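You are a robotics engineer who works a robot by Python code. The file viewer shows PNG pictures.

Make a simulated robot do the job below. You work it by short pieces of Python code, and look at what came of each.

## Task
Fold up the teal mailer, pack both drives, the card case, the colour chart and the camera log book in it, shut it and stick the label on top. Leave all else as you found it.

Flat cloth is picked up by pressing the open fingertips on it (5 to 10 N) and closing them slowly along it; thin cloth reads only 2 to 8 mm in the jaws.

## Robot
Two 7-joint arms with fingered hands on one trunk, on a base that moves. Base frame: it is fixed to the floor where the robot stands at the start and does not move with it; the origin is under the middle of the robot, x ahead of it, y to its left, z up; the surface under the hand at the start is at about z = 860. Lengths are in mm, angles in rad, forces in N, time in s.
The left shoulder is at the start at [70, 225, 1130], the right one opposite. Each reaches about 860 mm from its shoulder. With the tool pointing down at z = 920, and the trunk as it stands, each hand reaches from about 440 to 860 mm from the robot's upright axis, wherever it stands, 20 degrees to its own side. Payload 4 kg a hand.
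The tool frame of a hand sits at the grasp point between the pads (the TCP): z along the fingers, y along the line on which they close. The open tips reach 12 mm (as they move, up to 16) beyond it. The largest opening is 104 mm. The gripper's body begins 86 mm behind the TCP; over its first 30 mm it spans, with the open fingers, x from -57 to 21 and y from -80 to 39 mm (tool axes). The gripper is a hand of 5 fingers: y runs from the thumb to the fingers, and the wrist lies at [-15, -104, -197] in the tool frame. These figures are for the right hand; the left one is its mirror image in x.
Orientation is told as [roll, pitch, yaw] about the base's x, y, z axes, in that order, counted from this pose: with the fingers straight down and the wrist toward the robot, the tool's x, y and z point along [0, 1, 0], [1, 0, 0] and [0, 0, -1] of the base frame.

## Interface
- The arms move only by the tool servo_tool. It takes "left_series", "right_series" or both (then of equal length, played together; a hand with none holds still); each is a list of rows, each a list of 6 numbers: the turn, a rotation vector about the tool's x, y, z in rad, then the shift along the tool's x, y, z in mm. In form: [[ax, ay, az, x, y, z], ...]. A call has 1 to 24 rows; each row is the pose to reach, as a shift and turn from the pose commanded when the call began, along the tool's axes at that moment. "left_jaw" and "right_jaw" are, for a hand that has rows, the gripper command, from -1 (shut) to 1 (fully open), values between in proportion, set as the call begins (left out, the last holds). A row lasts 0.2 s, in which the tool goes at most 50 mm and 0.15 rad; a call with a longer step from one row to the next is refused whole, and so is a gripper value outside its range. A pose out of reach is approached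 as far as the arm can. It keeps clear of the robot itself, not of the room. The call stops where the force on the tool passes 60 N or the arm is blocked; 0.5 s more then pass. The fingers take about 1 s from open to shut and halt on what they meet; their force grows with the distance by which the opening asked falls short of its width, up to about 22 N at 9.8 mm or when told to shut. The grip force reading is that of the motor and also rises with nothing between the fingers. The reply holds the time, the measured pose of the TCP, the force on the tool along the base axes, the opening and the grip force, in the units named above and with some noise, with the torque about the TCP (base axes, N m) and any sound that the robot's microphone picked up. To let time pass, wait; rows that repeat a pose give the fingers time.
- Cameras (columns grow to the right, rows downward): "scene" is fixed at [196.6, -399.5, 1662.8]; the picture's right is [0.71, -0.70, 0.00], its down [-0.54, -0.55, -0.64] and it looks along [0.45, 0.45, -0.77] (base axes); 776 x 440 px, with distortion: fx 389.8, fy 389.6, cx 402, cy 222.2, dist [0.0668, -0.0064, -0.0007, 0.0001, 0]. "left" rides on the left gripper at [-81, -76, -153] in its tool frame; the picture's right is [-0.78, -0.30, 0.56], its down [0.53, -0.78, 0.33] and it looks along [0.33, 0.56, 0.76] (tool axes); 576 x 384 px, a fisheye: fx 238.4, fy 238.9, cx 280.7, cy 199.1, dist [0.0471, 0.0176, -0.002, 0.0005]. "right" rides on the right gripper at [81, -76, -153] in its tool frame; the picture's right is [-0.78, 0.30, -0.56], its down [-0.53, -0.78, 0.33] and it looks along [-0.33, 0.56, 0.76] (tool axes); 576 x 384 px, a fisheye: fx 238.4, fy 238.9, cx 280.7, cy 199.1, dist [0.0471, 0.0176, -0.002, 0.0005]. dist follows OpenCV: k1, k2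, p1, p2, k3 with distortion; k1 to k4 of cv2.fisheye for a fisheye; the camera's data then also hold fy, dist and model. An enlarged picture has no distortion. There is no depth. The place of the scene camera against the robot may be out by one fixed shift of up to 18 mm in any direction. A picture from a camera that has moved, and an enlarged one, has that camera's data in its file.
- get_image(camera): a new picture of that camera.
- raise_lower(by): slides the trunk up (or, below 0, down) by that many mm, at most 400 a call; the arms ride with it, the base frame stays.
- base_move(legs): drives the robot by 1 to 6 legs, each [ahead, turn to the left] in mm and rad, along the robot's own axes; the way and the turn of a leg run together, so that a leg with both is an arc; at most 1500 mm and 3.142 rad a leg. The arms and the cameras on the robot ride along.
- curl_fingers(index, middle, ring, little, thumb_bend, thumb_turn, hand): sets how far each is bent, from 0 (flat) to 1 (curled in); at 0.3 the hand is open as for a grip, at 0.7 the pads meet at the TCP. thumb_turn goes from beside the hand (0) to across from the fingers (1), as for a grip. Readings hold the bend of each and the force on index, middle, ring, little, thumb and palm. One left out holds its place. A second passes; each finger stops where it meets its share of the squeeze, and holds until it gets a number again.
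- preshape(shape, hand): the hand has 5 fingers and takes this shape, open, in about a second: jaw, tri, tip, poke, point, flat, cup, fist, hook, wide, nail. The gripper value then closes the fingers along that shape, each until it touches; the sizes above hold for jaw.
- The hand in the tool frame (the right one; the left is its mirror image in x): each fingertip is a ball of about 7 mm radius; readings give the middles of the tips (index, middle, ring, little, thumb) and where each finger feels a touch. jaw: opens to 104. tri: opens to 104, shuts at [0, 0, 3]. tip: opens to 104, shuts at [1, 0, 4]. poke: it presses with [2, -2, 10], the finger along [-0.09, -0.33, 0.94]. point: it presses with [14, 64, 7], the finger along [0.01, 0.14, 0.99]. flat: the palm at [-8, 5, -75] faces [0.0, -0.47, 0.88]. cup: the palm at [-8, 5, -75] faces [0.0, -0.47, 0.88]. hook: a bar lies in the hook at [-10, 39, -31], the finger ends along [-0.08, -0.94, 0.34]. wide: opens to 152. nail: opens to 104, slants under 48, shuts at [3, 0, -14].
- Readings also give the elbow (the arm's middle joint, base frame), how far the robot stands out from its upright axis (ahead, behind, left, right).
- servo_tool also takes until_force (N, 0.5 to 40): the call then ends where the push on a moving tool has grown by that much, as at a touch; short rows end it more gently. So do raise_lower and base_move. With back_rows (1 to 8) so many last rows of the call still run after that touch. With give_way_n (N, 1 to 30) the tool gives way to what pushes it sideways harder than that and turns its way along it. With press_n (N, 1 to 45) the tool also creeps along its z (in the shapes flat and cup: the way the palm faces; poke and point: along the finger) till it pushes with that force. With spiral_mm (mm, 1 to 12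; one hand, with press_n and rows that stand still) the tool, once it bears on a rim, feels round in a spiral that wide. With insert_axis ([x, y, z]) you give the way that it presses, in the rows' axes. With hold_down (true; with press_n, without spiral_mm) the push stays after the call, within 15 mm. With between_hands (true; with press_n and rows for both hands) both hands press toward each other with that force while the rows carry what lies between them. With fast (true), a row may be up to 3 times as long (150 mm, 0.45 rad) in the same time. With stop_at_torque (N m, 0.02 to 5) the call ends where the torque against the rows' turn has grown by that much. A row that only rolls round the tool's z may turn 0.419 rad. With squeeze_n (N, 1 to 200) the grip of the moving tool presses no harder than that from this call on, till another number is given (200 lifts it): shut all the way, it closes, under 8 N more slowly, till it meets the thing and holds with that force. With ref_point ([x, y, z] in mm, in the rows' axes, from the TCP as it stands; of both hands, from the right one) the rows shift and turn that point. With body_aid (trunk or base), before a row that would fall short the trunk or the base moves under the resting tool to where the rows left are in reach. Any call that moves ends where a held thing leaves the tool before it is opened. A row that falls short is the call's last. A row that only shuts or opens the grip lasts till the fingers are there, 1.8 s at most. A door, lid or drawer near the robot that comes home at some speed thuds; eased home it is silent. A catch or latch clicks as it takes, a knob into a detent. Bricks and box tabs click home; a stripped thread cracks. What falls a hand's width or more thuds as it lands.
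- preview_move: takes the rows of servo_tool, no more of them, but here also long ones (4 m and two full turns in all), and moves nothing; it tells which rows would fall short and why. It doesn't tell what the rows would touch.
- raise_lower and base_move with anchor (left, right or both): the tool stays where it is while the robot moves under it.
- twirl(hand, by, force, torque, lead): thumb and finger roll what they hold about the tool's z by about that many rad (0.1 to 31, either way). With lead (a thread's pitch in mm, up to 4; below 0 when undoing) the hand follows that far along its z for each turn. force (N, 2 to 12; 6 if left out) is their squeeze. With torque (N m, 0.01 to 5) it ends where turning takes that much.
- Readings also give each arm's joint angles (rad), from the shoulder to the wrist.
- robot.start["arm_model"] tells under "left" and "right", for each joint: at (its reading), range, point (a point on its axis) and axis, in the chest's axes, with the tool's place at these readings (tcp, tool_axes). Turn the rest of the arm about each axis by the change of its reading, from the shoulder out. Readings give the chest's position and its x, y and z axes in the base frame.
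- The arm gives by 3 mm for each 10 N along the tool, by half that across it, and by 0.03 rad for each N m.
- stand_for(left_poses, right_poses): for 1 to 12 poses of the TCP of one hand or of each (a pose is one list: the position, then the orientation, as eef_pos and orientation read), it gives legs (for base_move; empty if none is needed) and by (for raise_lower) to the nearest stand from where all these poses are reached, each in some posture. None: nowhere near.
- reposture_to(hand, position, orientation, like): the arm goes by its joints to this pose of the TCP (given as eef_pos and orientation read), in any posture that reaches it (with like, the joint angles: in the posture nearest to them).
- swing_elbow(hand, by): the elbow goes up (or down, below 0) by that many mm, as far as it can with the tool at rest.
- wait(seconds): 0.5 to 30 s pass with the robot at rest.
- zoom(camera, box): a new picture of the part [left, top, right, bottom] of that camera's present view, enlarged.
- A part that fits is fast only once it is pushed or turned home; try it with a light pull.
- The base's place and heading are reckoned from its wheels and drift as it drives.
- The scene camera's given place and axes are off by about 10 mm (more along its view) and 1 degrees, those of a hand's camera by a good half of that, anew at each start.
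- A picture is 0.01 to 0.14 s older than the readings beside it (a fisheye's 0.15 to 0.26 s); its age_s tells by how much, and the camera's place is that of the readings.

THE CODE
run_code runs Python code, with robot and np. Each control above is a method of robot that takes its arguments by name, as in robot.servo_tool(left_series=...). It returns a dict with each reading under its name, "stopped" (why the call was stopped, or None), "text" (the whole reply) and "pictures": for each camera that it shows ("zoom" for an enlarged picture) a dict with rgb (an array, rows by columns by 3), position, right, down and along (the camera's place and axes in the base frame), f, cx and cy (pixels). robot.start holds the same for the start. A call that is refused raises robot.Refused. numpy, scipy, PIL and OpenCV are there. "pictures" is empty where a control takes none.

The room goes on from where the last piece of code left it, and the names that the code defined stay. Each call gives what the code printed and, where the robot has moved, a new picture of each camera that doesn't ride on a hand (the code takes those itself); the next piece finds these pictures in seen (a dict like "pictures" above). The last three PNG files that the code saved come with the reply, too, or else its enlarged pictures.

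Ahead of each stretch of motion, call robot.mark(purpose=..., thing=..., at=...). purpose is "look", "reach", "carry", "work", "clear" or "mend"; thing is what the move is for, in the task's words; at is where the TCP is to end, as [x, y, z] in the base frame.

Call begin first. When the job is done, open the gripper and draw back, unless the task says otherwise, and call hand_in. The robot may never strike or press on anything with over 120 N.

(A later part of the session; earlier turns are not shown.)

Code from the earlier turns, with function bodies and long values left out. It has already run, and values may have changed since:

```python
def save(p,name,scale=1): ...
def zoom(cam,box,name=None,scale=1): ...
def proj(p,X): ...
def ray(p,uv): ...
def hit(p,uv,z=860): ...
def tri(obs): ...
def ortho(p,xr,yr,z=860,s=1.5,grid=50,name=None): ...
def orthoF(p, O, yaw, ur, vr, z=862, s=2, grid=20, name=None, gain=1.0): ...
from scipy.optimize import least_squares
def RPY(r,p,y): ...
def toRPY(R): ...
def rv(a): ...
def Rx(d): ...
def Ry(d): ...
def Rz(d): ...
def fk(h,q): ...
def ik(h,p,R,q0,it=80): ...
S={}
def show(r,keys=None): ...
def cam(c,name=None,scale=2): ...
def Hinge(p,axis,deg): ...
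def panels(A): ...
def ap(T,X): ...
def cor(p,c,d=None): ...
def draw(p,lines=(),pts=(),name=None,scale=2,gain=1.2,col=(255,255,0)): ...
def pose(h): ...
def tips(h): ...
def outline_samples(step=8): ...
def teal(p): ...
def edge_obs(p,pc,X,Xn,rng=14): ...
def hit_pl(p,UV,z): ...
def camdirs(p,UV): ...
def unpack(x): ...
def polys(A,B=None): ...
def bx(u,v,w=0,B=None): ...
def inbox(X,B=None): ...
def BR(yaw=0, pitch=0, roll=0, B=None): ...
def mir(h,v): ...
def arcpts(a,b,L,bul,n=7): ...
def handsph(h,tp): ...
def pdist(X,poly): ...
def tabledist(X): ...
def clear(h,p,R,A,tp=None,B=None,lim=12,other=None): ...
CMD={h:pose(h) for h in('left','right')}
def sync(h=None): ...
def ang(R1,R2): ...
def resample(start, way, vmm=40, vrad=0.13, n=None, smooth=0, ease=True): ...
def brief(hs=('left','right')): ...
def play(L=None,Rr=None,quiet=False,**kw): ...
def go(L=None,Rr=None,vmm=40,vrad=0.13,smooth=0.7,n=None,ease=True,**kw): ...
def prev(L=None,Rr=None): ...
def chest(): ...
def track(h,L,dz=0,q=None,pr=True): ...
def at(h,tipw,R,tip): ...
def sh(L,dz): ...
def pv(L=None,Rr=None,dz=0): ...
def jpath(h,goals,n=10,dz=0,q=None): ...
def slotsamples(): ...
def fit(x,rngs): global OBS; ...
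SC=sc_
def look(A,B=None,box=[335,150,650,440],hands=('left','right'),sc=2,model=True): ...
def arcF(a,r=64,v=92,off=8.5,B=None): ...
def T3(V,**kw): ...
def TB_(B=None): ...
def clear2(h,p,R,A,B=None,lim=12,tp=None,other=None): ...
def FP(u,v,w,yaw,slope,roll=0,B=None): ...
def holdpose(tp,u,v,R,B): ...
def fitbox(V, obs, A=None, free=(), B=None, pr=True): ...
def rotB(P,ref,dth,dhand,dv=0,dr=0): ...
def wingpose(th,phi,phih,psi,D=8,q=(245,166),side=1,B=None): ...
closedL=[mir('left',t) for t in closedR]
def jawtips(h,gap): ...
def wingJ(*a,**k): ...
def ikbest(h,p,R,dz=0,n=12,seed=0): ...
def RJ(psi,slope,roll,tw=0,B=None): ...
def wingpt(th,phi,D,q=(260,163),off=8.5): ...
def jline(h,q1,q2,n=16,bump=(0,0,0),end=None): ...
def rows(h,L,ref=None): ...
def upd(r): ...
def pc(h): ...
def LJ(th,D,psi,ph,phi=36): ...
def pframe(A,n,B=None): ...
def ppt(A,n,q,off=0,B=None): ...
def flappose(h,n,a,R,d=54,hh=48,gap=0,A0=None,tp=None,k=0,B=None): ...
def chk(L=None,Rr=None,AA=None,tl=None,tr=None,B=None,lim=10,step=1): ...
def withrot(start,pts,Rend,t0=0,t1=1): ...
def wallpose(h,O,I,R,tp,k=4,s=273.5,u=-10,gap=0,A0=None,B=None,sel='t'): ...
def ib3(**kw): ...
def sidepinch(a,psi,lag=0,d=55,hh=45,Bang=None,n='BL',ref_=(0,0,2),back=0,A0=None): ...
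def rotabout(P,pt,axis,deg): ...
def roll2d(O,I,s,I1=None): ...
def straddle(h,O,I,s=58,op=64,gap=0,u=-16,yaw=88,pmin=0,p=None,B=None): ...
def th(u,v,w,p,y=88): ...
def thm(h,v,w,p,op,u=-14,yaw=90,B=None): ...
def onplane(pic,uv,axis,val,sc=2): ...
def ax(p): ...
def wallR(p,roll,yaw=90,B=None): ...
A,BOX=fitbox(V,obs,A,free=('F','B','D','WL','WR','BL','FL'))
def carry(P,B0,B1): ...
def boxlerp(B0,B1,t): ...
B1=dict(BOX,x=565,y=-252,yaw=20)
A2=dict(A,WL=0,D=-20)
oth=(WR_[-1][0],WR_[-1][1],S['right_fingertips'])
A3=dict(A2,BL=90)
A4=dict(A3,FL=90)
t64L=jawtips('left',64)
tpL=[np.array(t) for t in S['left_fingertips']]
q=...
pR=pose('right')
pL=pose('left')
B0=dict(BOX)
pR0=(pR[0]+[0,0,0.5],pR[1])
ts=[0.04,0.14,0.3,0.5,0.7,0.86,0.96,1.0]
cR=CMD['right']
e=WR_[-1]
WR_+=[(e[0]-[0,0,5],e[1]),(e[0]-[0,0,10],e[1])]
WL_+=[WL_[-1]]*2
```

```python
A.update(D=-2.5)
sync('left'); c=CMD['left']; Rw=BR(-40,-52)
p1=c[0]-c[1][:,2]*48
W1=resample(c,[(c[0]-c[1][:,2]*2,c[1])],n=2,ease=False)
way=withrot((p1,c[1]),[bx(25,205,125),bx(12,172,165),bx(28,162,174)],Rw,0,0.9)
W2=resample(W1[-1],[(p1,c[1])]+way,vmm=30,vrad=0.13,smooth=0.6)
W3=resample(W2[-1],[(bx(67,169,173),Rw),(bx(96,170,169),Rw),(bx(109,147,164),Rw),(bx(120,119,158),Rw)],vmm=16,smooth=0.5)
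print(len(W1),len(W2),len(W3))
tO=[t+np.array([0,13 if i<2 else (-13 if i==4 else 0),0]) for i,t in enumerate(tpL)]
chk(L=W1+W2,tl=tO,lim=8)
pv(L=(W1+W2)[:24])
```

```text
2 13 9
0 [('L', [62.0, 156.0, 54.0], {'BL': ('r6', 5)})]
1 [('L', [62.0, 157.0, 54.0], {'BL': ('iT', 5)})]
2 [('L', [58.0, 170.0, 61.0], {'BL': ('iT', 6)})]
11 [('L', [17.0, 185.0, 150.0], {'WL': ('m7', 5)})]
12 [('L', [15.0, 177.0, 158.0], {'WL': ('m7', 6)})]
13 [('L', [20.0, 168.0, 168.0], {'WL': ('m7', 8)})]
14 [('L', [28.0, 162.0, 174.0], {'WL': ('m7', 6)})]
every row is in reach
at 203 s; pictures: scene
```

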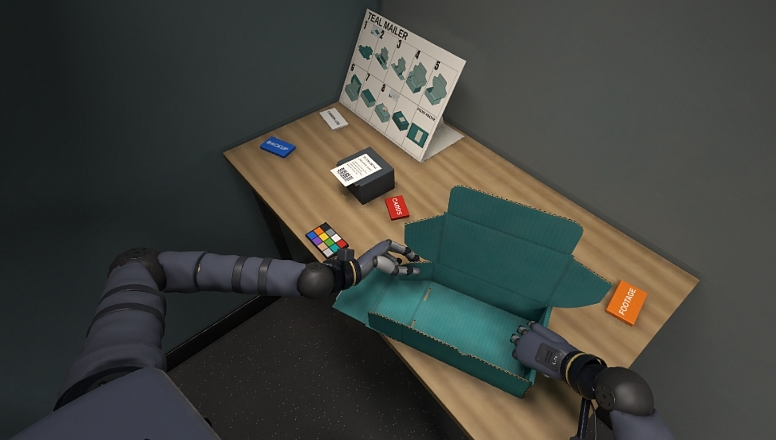

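```python
robot.mark(purpose='reach',thing='mailer: left lid wing',at=W2[-1][0].round().tolist())
play(L=W1+W2[:4],left_jaw=-0.55,quiet=True)
play(L=W2[4:],left_jaw=-1,quiet=True)
robot.mark(purpose='work',thing='mailer: press the left wing flat and the lid back',at=W3[-1][0].round().tolist())
play(L=W3); brief(['right'])
V=look(dict(A,WL=-5,D=-37))
```

```text
>> right_touch: [[3.2, -1.4, 2.2], [-10.2, 0.2, 2.0], [-28.3, 0.8, 0.1], [-42.5, -0.2, -12.3], [2.5, -10.6, 2.5]] | left joints allow a turn about the tool's z of: [0.524, -2.967]
  >> right_touch: [[3.1, -0.8, 1.8], [-10.1, -0.4, 1.7], [-28.2, -0.1, 0.1], [-42.6, 0.5, -11.4], [2.7, -10.2, 3.1]] | left joints allow a turn about the tool's z of: [5.236, -1.92]
  >> right_touch: [[2.8, 0.6, 1.6], [-9.0, -1.2, 2.1], [-27.0, -1.8, -1.0], -, [2.5, -9.7, 3.1]] | left joints allow a turn about the tool's z of: [5.236, -2.443]
L p [ 639.1 -100.2 1017.3] box [121.5 117.3 155.6] err [ 2.  -1.1 -2.4] 0.003 F [-2.1, 0.8, 1.9] gap 0.0 ff [0.0, 0.1, 0.0, 0.1, 0.0, 0.0]
R p [ 612.2 -359.9  877.2] box [   7.4 -117.5   15.5] err [-0.2  0.4  9.3] 0.021 F [1.6, -2.5, 18.4] gap 5.5 ff [10.2, 2.9, 1.4, 0.1, 20.7, 13.2]
at 210 s; pictures: scene, a.png, b.png, c.png
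```

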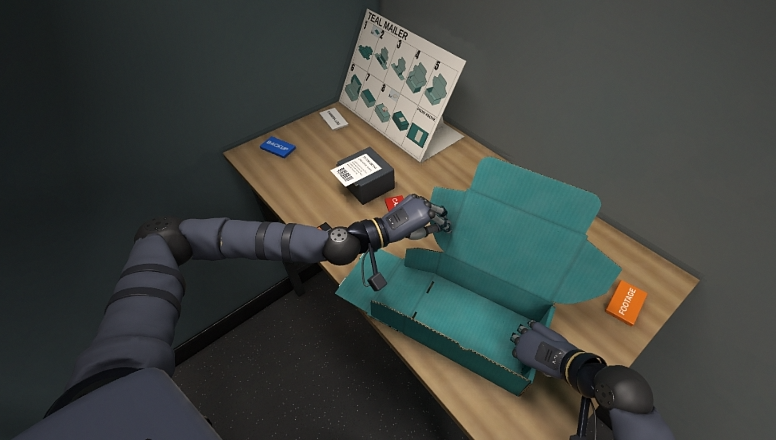

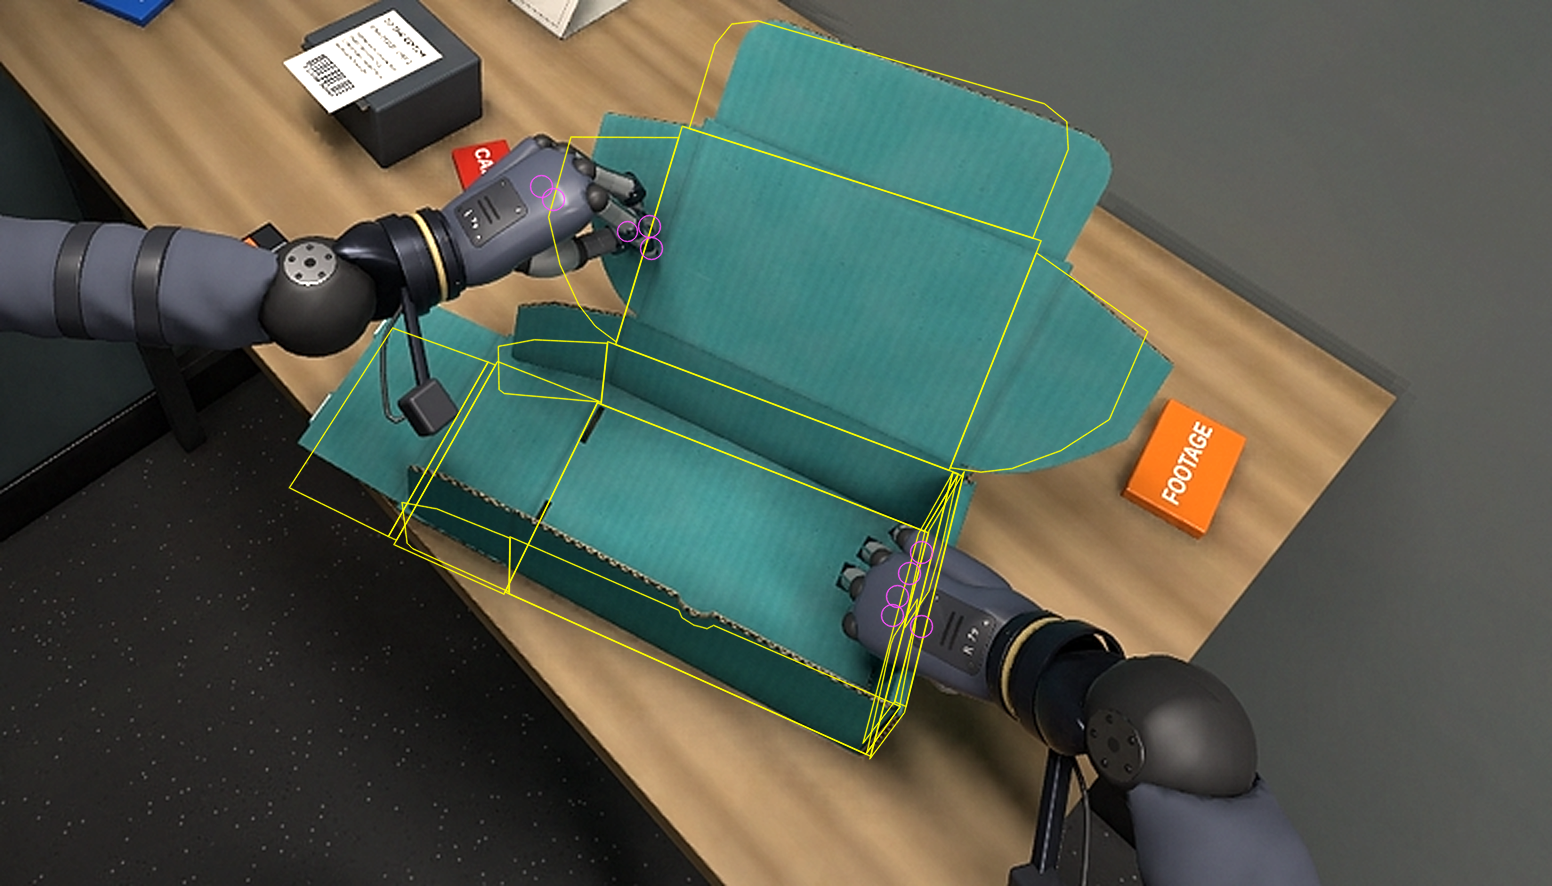

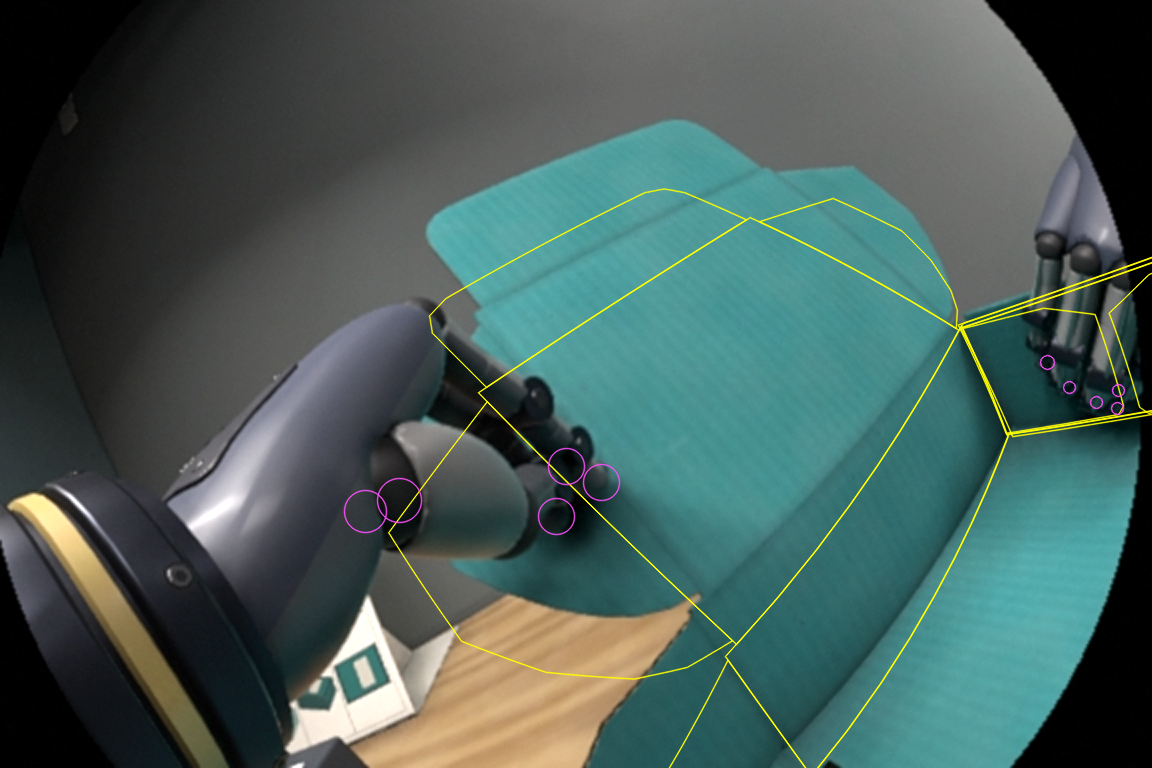

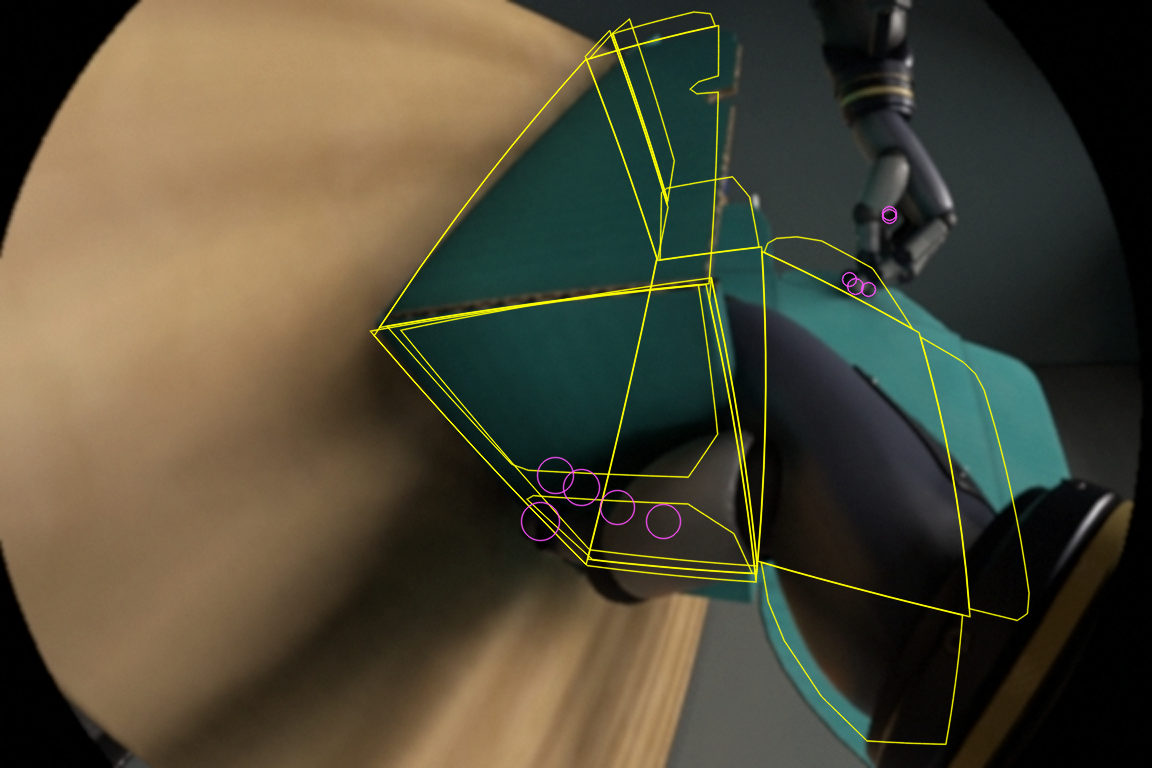

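```python
def TB_(B=None):
    B=B or BOX; T=np.eye(4); T[:3,:3]=Rz(B['yaw']); T[:3,3]=[B['x'],B['y'],B['z']]
    r=B.get('roll',0)
    if r:
        Tr=np.eye(4); Tr[:3,:3]=Rx(r); piv=np.array([0,-125.*np.sign(r),0]); Tr[:3,3]=piv-Tr[:3,:3]@piv; T=T@Tr
    return T
def fitbox(V,obs,A=None,free=(),B=None,pr=True,bf=('x','y','yaw')):
    A=dict(A or {}); B=dict(B or BOX); B.setdefault('roll',0); nb=len(bf)
    def mk(x):
        b=dict(B); b.update({k:x[i] for i,k in enumerate(bf)}); a=dict(A); a.update({k:x[nb+i] for i,k in enumerate(free)}); return a,b
    x0=np.array([B[k]+(0.5 if k=='roll' and B[k]==0 else 0) for k in bf]+[A.get(k,0) for k in free],float); sc=np.array([30 if k in 'xyz' else 10 for k in bf]+[60]*len(free))
    def res(x):
        a,b=mk(x); P=panels(a); T0=TB_(b); r=[]
        for c,uv,pn,q in obs:
            X=ap(T0,ap(P[pn][0],[q[0],q[1],0])*SC); r.append(np.cross(X-V[c]['position'],ray(V[c],np.array(uv)/2-0.25)))
        r.append((x-x0)/sc); return np.concatenate(r)
    s=least_squares(res,x0,loss='soft_l1',f_scale=2); a,b=mk(s.x)
    a={k:float(v) for k,v in a.items()}; b={k:float(v) for k,v in b.items()}
    if pr: print({k:round(v,1) for k,v in b.items()},{k:round(v,1) for k,v in a.items()},np.linalg.norm(s.fun[:3*len(obs)].reshape(-1,3),axis=1).round(1))
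    return a,b
obs=[('scene',(868,754),'base',(-84,-127)),('scene',(297,442),'IL',(-80,298)),('scene',(412,466),'FL',(-150,201)),('scene',(633,315),'B',(168,123)),
('scene',(708,119),'D',(330,117)),('scene',(1073,263),'D',(330,-117)),('scene',(607,113),'WL',(298,191)),('scene',(1173,365),'WR',(298,-191)),('scene',(519,306),'BL',(150,201)),('scene',(437,307),'IL',(80,298)),
('left',(697,596),'B',(168,123)),('left',(475,313),'D',(330,117)),('left',(765,168),'D',(330,-117)),('left',(853,167),'WR',(298,-191)),('left',(962,318),'B',(168,-123)),
('right',(370,333),'base',(-84,-127)),('right',(718,282),'F',(-168,-123)),('right',(738,35),'F',(-168,123))]
A_,B_=fitbox(V,obs,dict(A,D=-37,WL=-5),free=('B','D','WL','WR','BL'),bf=('x','y','yaw','roll'))
print(S['right_wrist_torque'],S['right_wrist_force'])
```

```text
{'x': 572.8, 'y': -249.6, 'yaw': 16.7, 'z': 861.7, 'roll': 2.4} {'F': 90.4, 'B': 88.0, 'D': -20.2, 'WL': -17.1, 'BL': 14.4, 'BR': 88.0, 'FR': 92.0, 'OR': 90.0, 'IR': 180.0, 'WR': 0.7, 'FL': 0.0} [ 2.2  5.6  0.9  2.   0.8  1.8  1.   4.2  2.4 19.7  4.3  3.   4.8  1.3  3.7  3.4  1.5  6.8]
[-0.62, 0.64, -0.18] [1.6, -2.5, 18.4]
at 210 s; pictures: none, as the robot has not moved
```

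```python
def TB_(B=None):
    B=B or BOX; T=np.eye(4); T[:3,:3]=Rz(B['yaw'])@Ry(B.get('pitch',0)); T[:3,3]=[B['x'],B['y'],B['z']]
    r=B.get('roll',0)
    if r:
        Tr=np.eye(4); Tr[:3,:3]=Rx(r); piv=np.array([0,-125.*np.sign(r),0]); Tr[:3,3]=piv-Tr[:3,:3]@piv; T=T@Tr
    return T
BOX.update(x=B_['x'],y=B_['y'],yaw=B_['yaw'],roll=0); A.update(B=88,D=-14,WL=-5,BL=15,WR=1)
print([inbox(t).round(1) for t in tips('right')])
cL=CMD['left']; Rb=BR(-78,-48)
way=withrot(cL,[bx(88,142,160),bx(78,192,132),bx(92,205,70)],Rb,0.1,1)
WL_=resample(cL,way,vmm=25,smooth=0.6)
t60=jawtips('right',60); print(t60)
Rf=wallR(3,6)
Pf=at('right',bx(5,-138,14),Rf,t60[4]); print(inbox(Pf[0]).round(1),[inbox(Pf[0]+Rf@t).round(1) for t in t60])
print(clear2('right',*Pf,A,tp=t60))
pR=pose('right'); cR=CMD['right']
Pup=(Pf[0]+[0,0,6],Rf)
WR_=[cR,cR]+resample(cR,[(pR[0]+[0,0,4],pR[1])],n=2,ease=False)
WR2=resample(WR_[-1],[Pup],vmm=12,vrad=0.11)
print(len(WL_),len(WR_),len(WR2)); chk(L=WL_,tl=tpL)
for i,w in enumerate(WR2): print(clear2('right',*w,A,tp=jawtips('right',min(60,25+i*15)),lim=6))
pv(WL_[:len(WR2)],WR2)
```

```text
[array([   4.7, -113.2,   12.1]), array([  15.3, -111.7,   18.9]), array([  27.9, -112.6,   30.3]), array([  35.5, -113.6,   48. ]), array([   6.7, -131.9,   11.4])]
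[array([ 6.  , 37.  ,  3.42]), array([-11.,  37.,   4.]), array([-27.58,  38.  ,   0.  ]), array([-42.58,  37.12, -16.04]), array([  0.  , -38.  ,   2.42])]
[  5.  -99.9  14.4] [array([ -0.5, -63.2,   8.5]), array([ 16.5, -63.2,   9.7]), array([ 32.6, -62. ,  15.3]), array([ 45.8, -62. ,  32.9]), array([   5., -138.,   14.])]
{'base': ('iT', 0), 'BR': ('tT', 6), 'OR': ('t2', 0), 'SR': ('t2', 0), 'IR': ('t2', 6), 'table': ('iT', 2)}
8 4 6
0 [('L', [98.0, 133.0, 158.0], {'D': ('iT', 3), 'WL': ('mT', -8)})]
1 [('L', [88.0, 150.0, 154.0], {'WL': ('mT', 2)})]
2 [('L', [83.0, 167.0, 146.0], {'WL': ('mT', 5)})]
3 [('L', [80.0, 184.0, 134.0], {'WL': ('mT', 6)})]
4 [('L', [81.0, 194.0, 119.0], {'WL': ('m7', 8)})]
5 [('L', [85.0, 199.0, 100.0], {'WL': ('m5', 10)})]
{'base': ('iT', 6), 'FR': ('palm', 6), 'BR': ('tT', 4), 'OR': ('palm', 2), 'SR': ('palm', 1), 'IR': ('palm', 1)}
{'SR': ('palm', 6), 'IR': ('palm', 6)}
{}
{}
{'OR': ('t2', 5), 'SR': ('t2', 5)}
{'OR': ('t2', 3), 'SR': ('t2', 3)}
every row is in reach
at 210 s; pictures: scene
```

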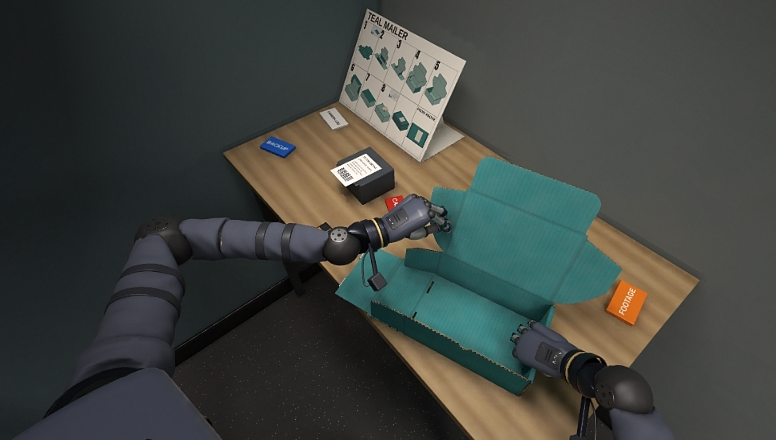

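```python
Rf=wallR(1,5)
Pf=at('right',bx(5,-144,12),Rf,t60[4]); print(inbox(Pf[0]).round(1),clear2('right',*Pf,A,tp=t60))
Pup=(Pf[0]+[0,0,5],Rf)
WR1=[cR]+resample(cR,[(pR[0]+[0,0,2],pR[1])],n=2,ease=False)
WR2=resample(WR1[-1],[(pR[0]+[0,0,7],pR[1]),Pup],vmm=12,vrad=0.11,smooth=0.4)
robot.mark(purpose='reach',thing='mailer: back left corner flap (right hand holds the floor down)',at=WL_[-1][0].round().tolist())
play(WL_[:3],WR1,quiet=True)
play(WL_[3:],WR2,right_jaw=60/52-1)
W=resample(CMD['right'],[(Pf[0]-[0,0,12],Rf)],vmm=4,ease=False)
play(Rr=W)
print([inbox(t).round(1) for t in tips('right')])
V=look(A)
```

```text
[   4.8 -106.    13.8] {'base': ('iT', 1), 'OR': ('t2', 7), 'SR': ('t2', 7), 'table': ('iT', 3)}
  >> right_touch: [[2.2, 1.6, 3.0], [-8.0, 0.8, 2.0], [-26.7, -1.3, -0.9], [-42.4, -2.5, -11.7], [2.3, -9.0, 3.2]] | left joints allow a turn about the tool's z of: [4.887, -2.793] | right joints allow a turn about the tool's z of: [2.967, -3.491]
  >> left joints allow a turn about the tool's z of: [6.283, -4.363] | right joints allow a turn about the tool's z of: [3.491, -2.269]
L p [605.2 -27.4 930.6] box [ 94.8 203.5  68.9] err [ 3.1 -0.6 -1.1] 0.002 F [0.0, 0.3, 0.6] gap 0.0 ff [0.0, 0.0, 0.0, 0.0, 0.0, 0.0]
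R p [ 607.2 -349.8  879.8] box [   4.2 -105.9   18.1] err [-0.7 -0.1 -0.7] 0.007 F [0.3, -0.5, -0.3] gap 58.3 ff [0.1, 0.0, 0.0, 0.0, 0.0, 0.0]
  >> right_touch: [[9.7, 38.1, 12.3], -, -, -, -] | right joints allow a turn about the tool's z of: [3.491, -2.269]
R p [ 606.9 -346.6  875.1] box [   4.8 -102.7   13.4] err [-1.   3.1 11.6] 0.025 F [1.9, -1.0, 19.2] gap 58.3 ff [20.4, 0.0, 0.0, 0.0, 0.0, 0.1]
[array([ -0.9, -66.5,   9.1]), array([ 16.3, -66.6,  10.8]), array([ 33.2, -65.7,  15.2]), array([ 46.5, -62.6,  29.6]), array([   3.7, -141.1,   10.3])]
at 215 s; pictures: scene, a.png, b.png, c.png
```

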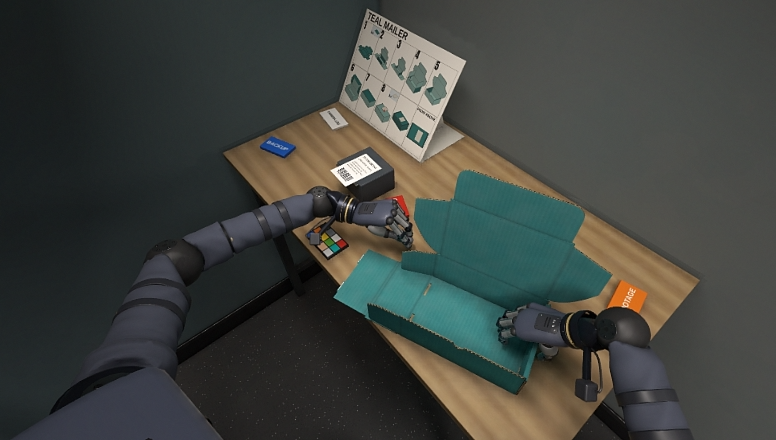

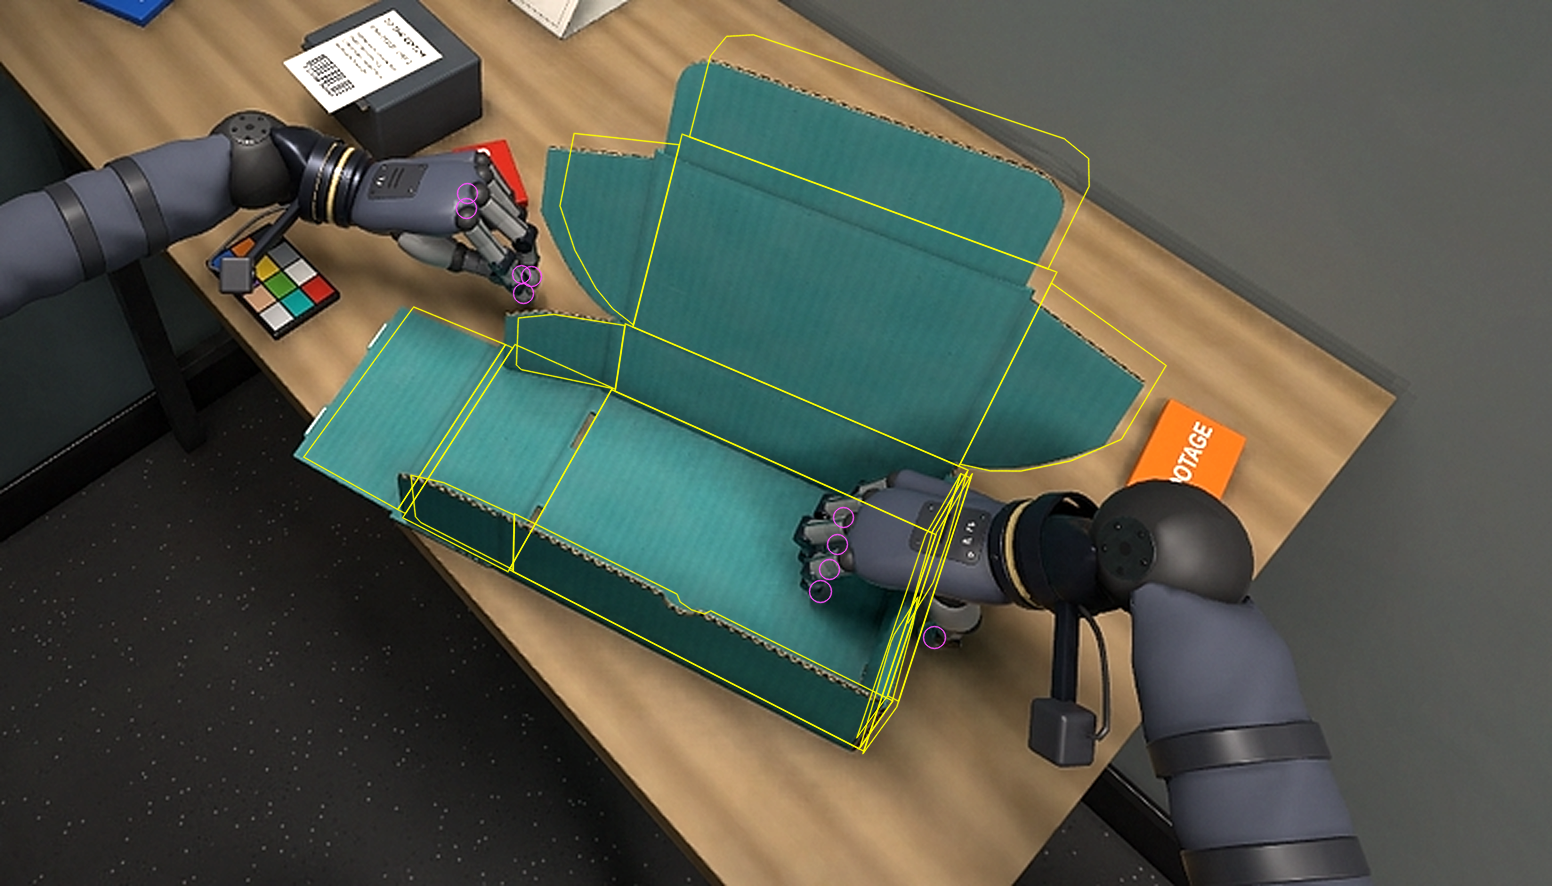

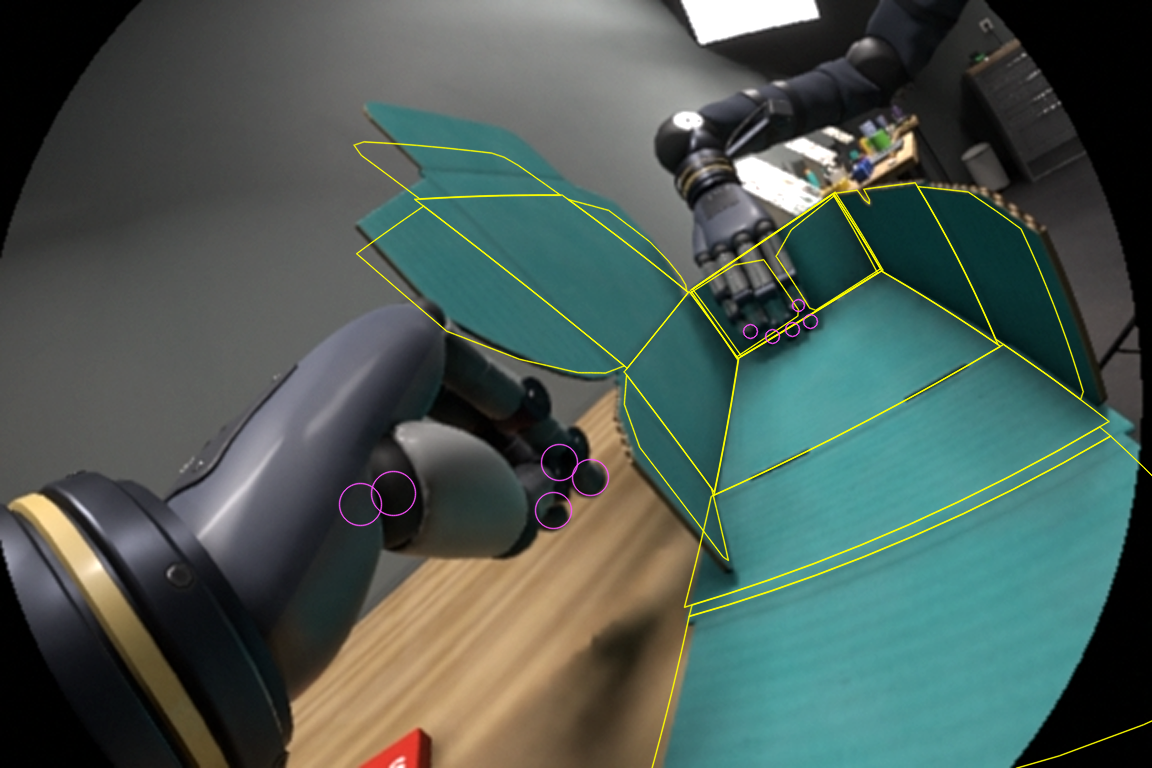

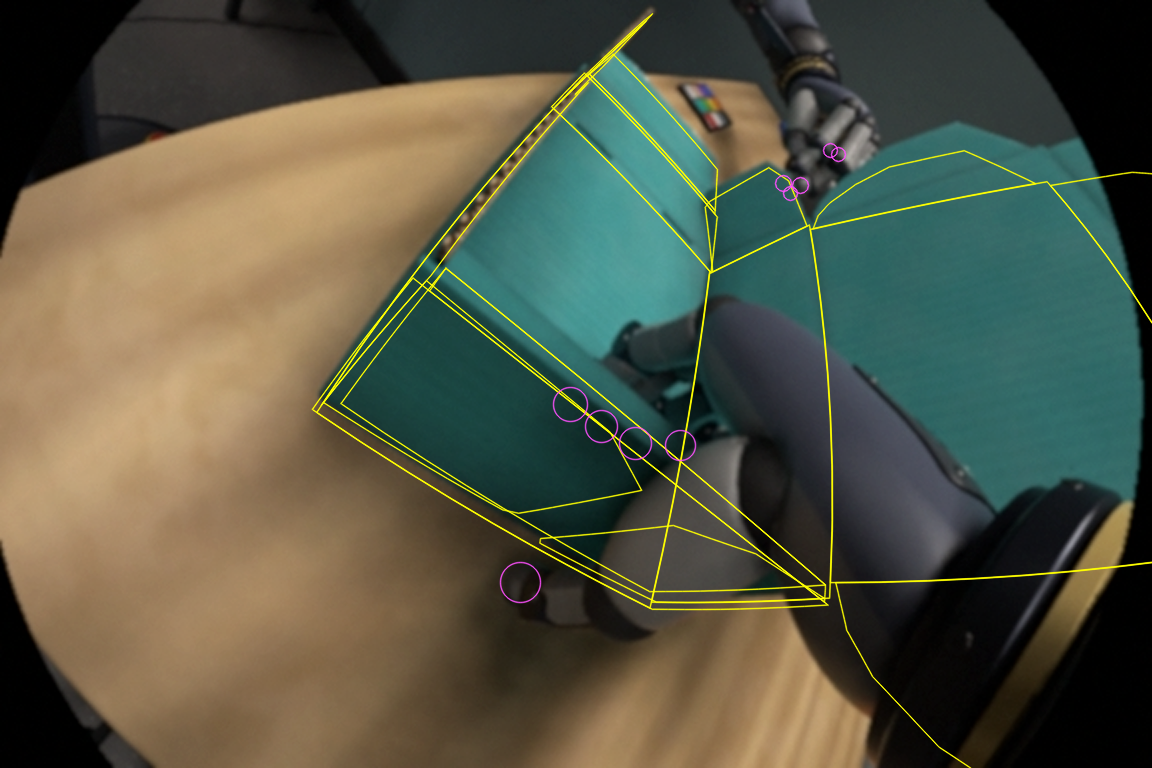

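```python
obs=[('scene',(856,750),'base',(-84,-127)),('scene',(293,455),'IL',(-80,298)),('scene',(403,307),'IL',(80,298)),('scene',(390,516),'OL',(-84.7,210)),('scene',(400,473),'FL',(-150,201)),('scene',(617,323),'B',(168,123)),('scene',(604,387),'base',(83,124)),
('scene',(659,149),'D',(330,117)),('scene',(1035,290),'D',(330,-117)),('scene',(549,148),'WL',(298,191)),('scene',(1143,382),'WR',(298,-191)),('scene',(507,314),'BL',(150,201)),('scene',(866,692),'F',(-168,-123)),
('left',(620,376),'B',(168,123)),('left',(418,178),'D',(330,117)),('left',(357,226),'WL',(298,191)),('left',(690,291),'B',(168,-123)),('left',(836,194),'F',(-168,-123)),('left',(1045,227),'FL',(-150,201)),('left',(1133,432),'OL',(-84.7,210)),('left',(688,616),'OL',(84.7,210)),
('right',(318,397),'base',(-84,-127)),('right',(440,258),'F',(-168,-123)),('right',(959,122),'WL',(298,191)),('right',(1038,146),'D',(330,117))]
A,BOX=fitbox(V,obs,A,free=('F','B','D','WL','WR','BL','FL'))
eu=bx(1,0,0)-bx(0,0,0); ev=bx(0,1,0)-bx(0,0,0)
z=cor(zoom('left',[330,80,460,190]),'left'); draw(z,[],[],'a.png',2,gain=2.2)
```

```text
{'x': 568.4, 'y': -242.7, 'yaw': 16.8, 'z': 861.7, 'roll': 0.0} {'F': 91.3, 'B': 87.9, 'D': -7.5, 'WL': -3.1, 'BL': 13.9, 'BR': 88.0, 'FR': 92.0, 'OR': 90.0, 'IR': 180.0, 'WR': 5.5, 'FL': -0.9} [2.9 2.7 3.5 1.4 1.2 3.  1.6 2.8 2.6 4.2 1.8 0.1 6.8 1.7 4.2 2.1 0.9 1.6 1.2 2.4 0.9 2.3 2.5 2.1 0.9]
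at 215 s; pictures: a.png
```

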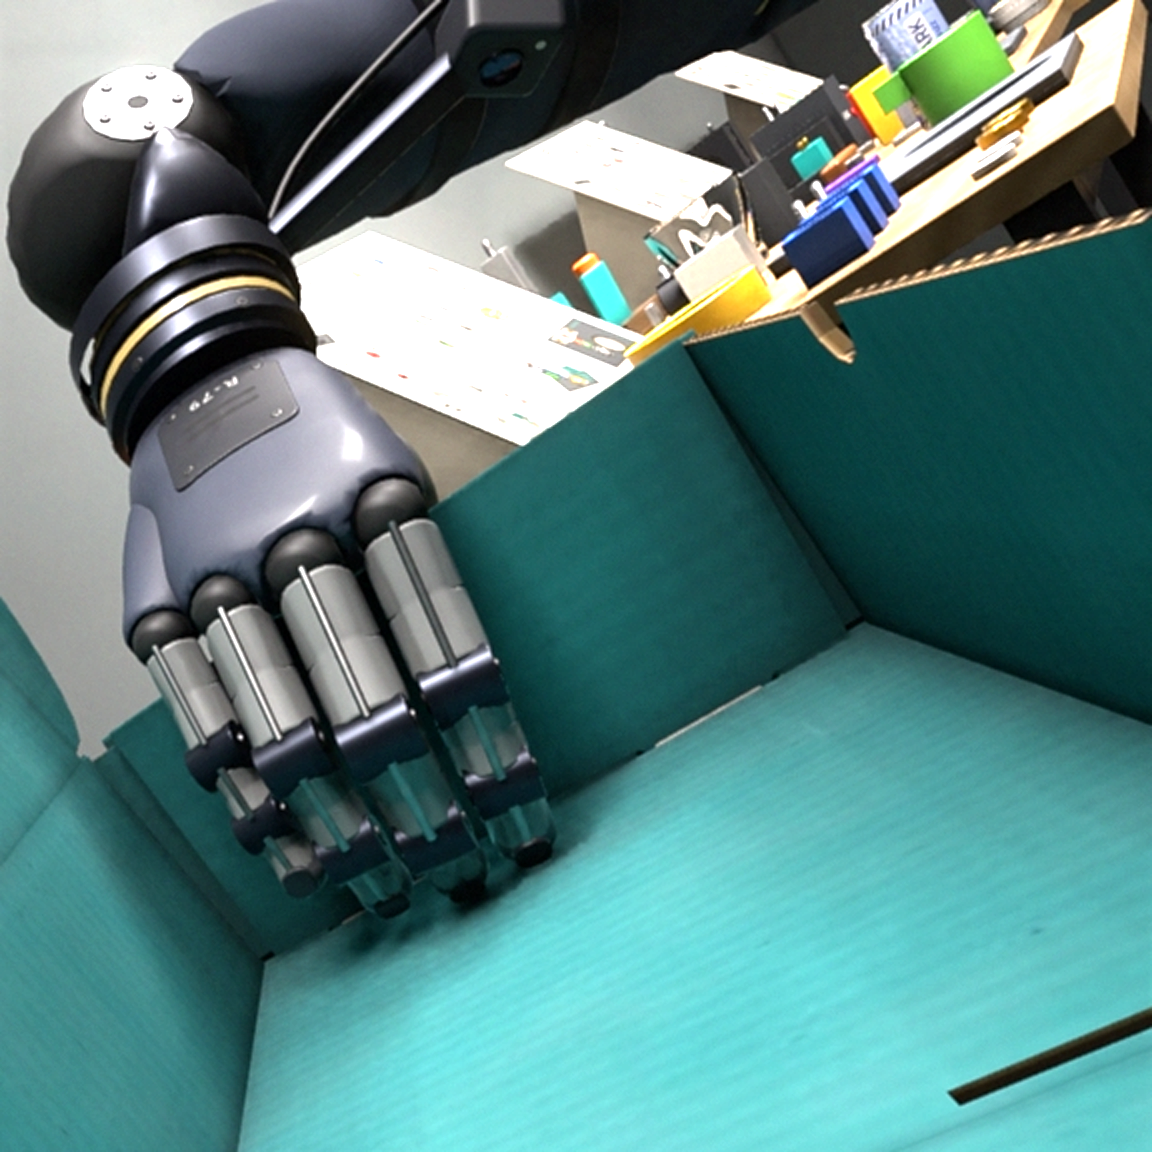

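```python
tpL=[np.array(t) for t in S['left_fingertips']]; print(tpL)
oth=(*pose('right'),S['right_fingertips'])
way=[]
for a,g in ((14,8),(30,0),(50,0),(70,0),(90,0),(112,0),(133,0)):
    t=(a-14)/119; R=BR(-78+20*t,-48-7*t)
    P,AA,n=flappose('left','BL',a,R,gap=g,tp=tpL); way.append(P)
    print(a,inbox(P[0]).round(),n,clear2('left',*P,AA,lim=8,tp=tpL,other=oth))
W=resample(CMD['left'],way,vmm=17,smooth=0.4); print(len(W)); pv(L=W)
robot.mark(purpose='work',thing='mailer: fold the back left corner flap in',at=W[-1][0].round().tolist())
play(L=W); brief(['right'])
V=look(dict(A,BL=133))
```

```text
[array([-7.8, -1. ,  1.2]), array([10.2, -7. , -2.3]), array([ 25.1,  -5.6, -65.8]), array([ 36.6,  -5.3, -70.5]), array([ 0.5,  9. , -3.4])]
14 [ 96. 179.  48.] i6 {}
30 [ 72. 174.  49.] i6 {'BL': ('i6', 0)}
50 [ 56. 164.  50.] i7 {'BL': ('i7', 0)}
70 [ 44. 150.  50.] iT {'BL': ('iT', 1)}
90 [ 37. 133.  51.] iT {'BL': ('iT', 0)}
112 [ 37. 114.  51.] tT {'BL': ('tT', 0)}
133 [43. 98. 50.] tT {'BL': ('tT', 0)}
10
every row is in reach
  >> right_touch: [[9.3, 38.8, 11.6], -, -, -, -] | left joints allow a turn about the tool's z of: [4.538, -2.618]
L p [ 580.9 -137.4  911.1] box [42.4 97.2 49.4] err [-0.1 -0.8 -1. ] 0.007 F [-0.8, 0.9, 0.0] gap 0.0 ff [0.0, 0.1, 0.0, 0.0, 0.0, 0.0]
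R p [ 608.7 -348.8  874.4] box [   8.  -113.2   12.7] err [ 0.8  0.9 10.9] 0.027 F [3.1, -3.5, 19.9] gap 58.6 ff [19.8, 0.0, 0.0, 0.0, 0.0, 0.0]
at 217 s; pictures: scene, a.png, b.png, c.png
```

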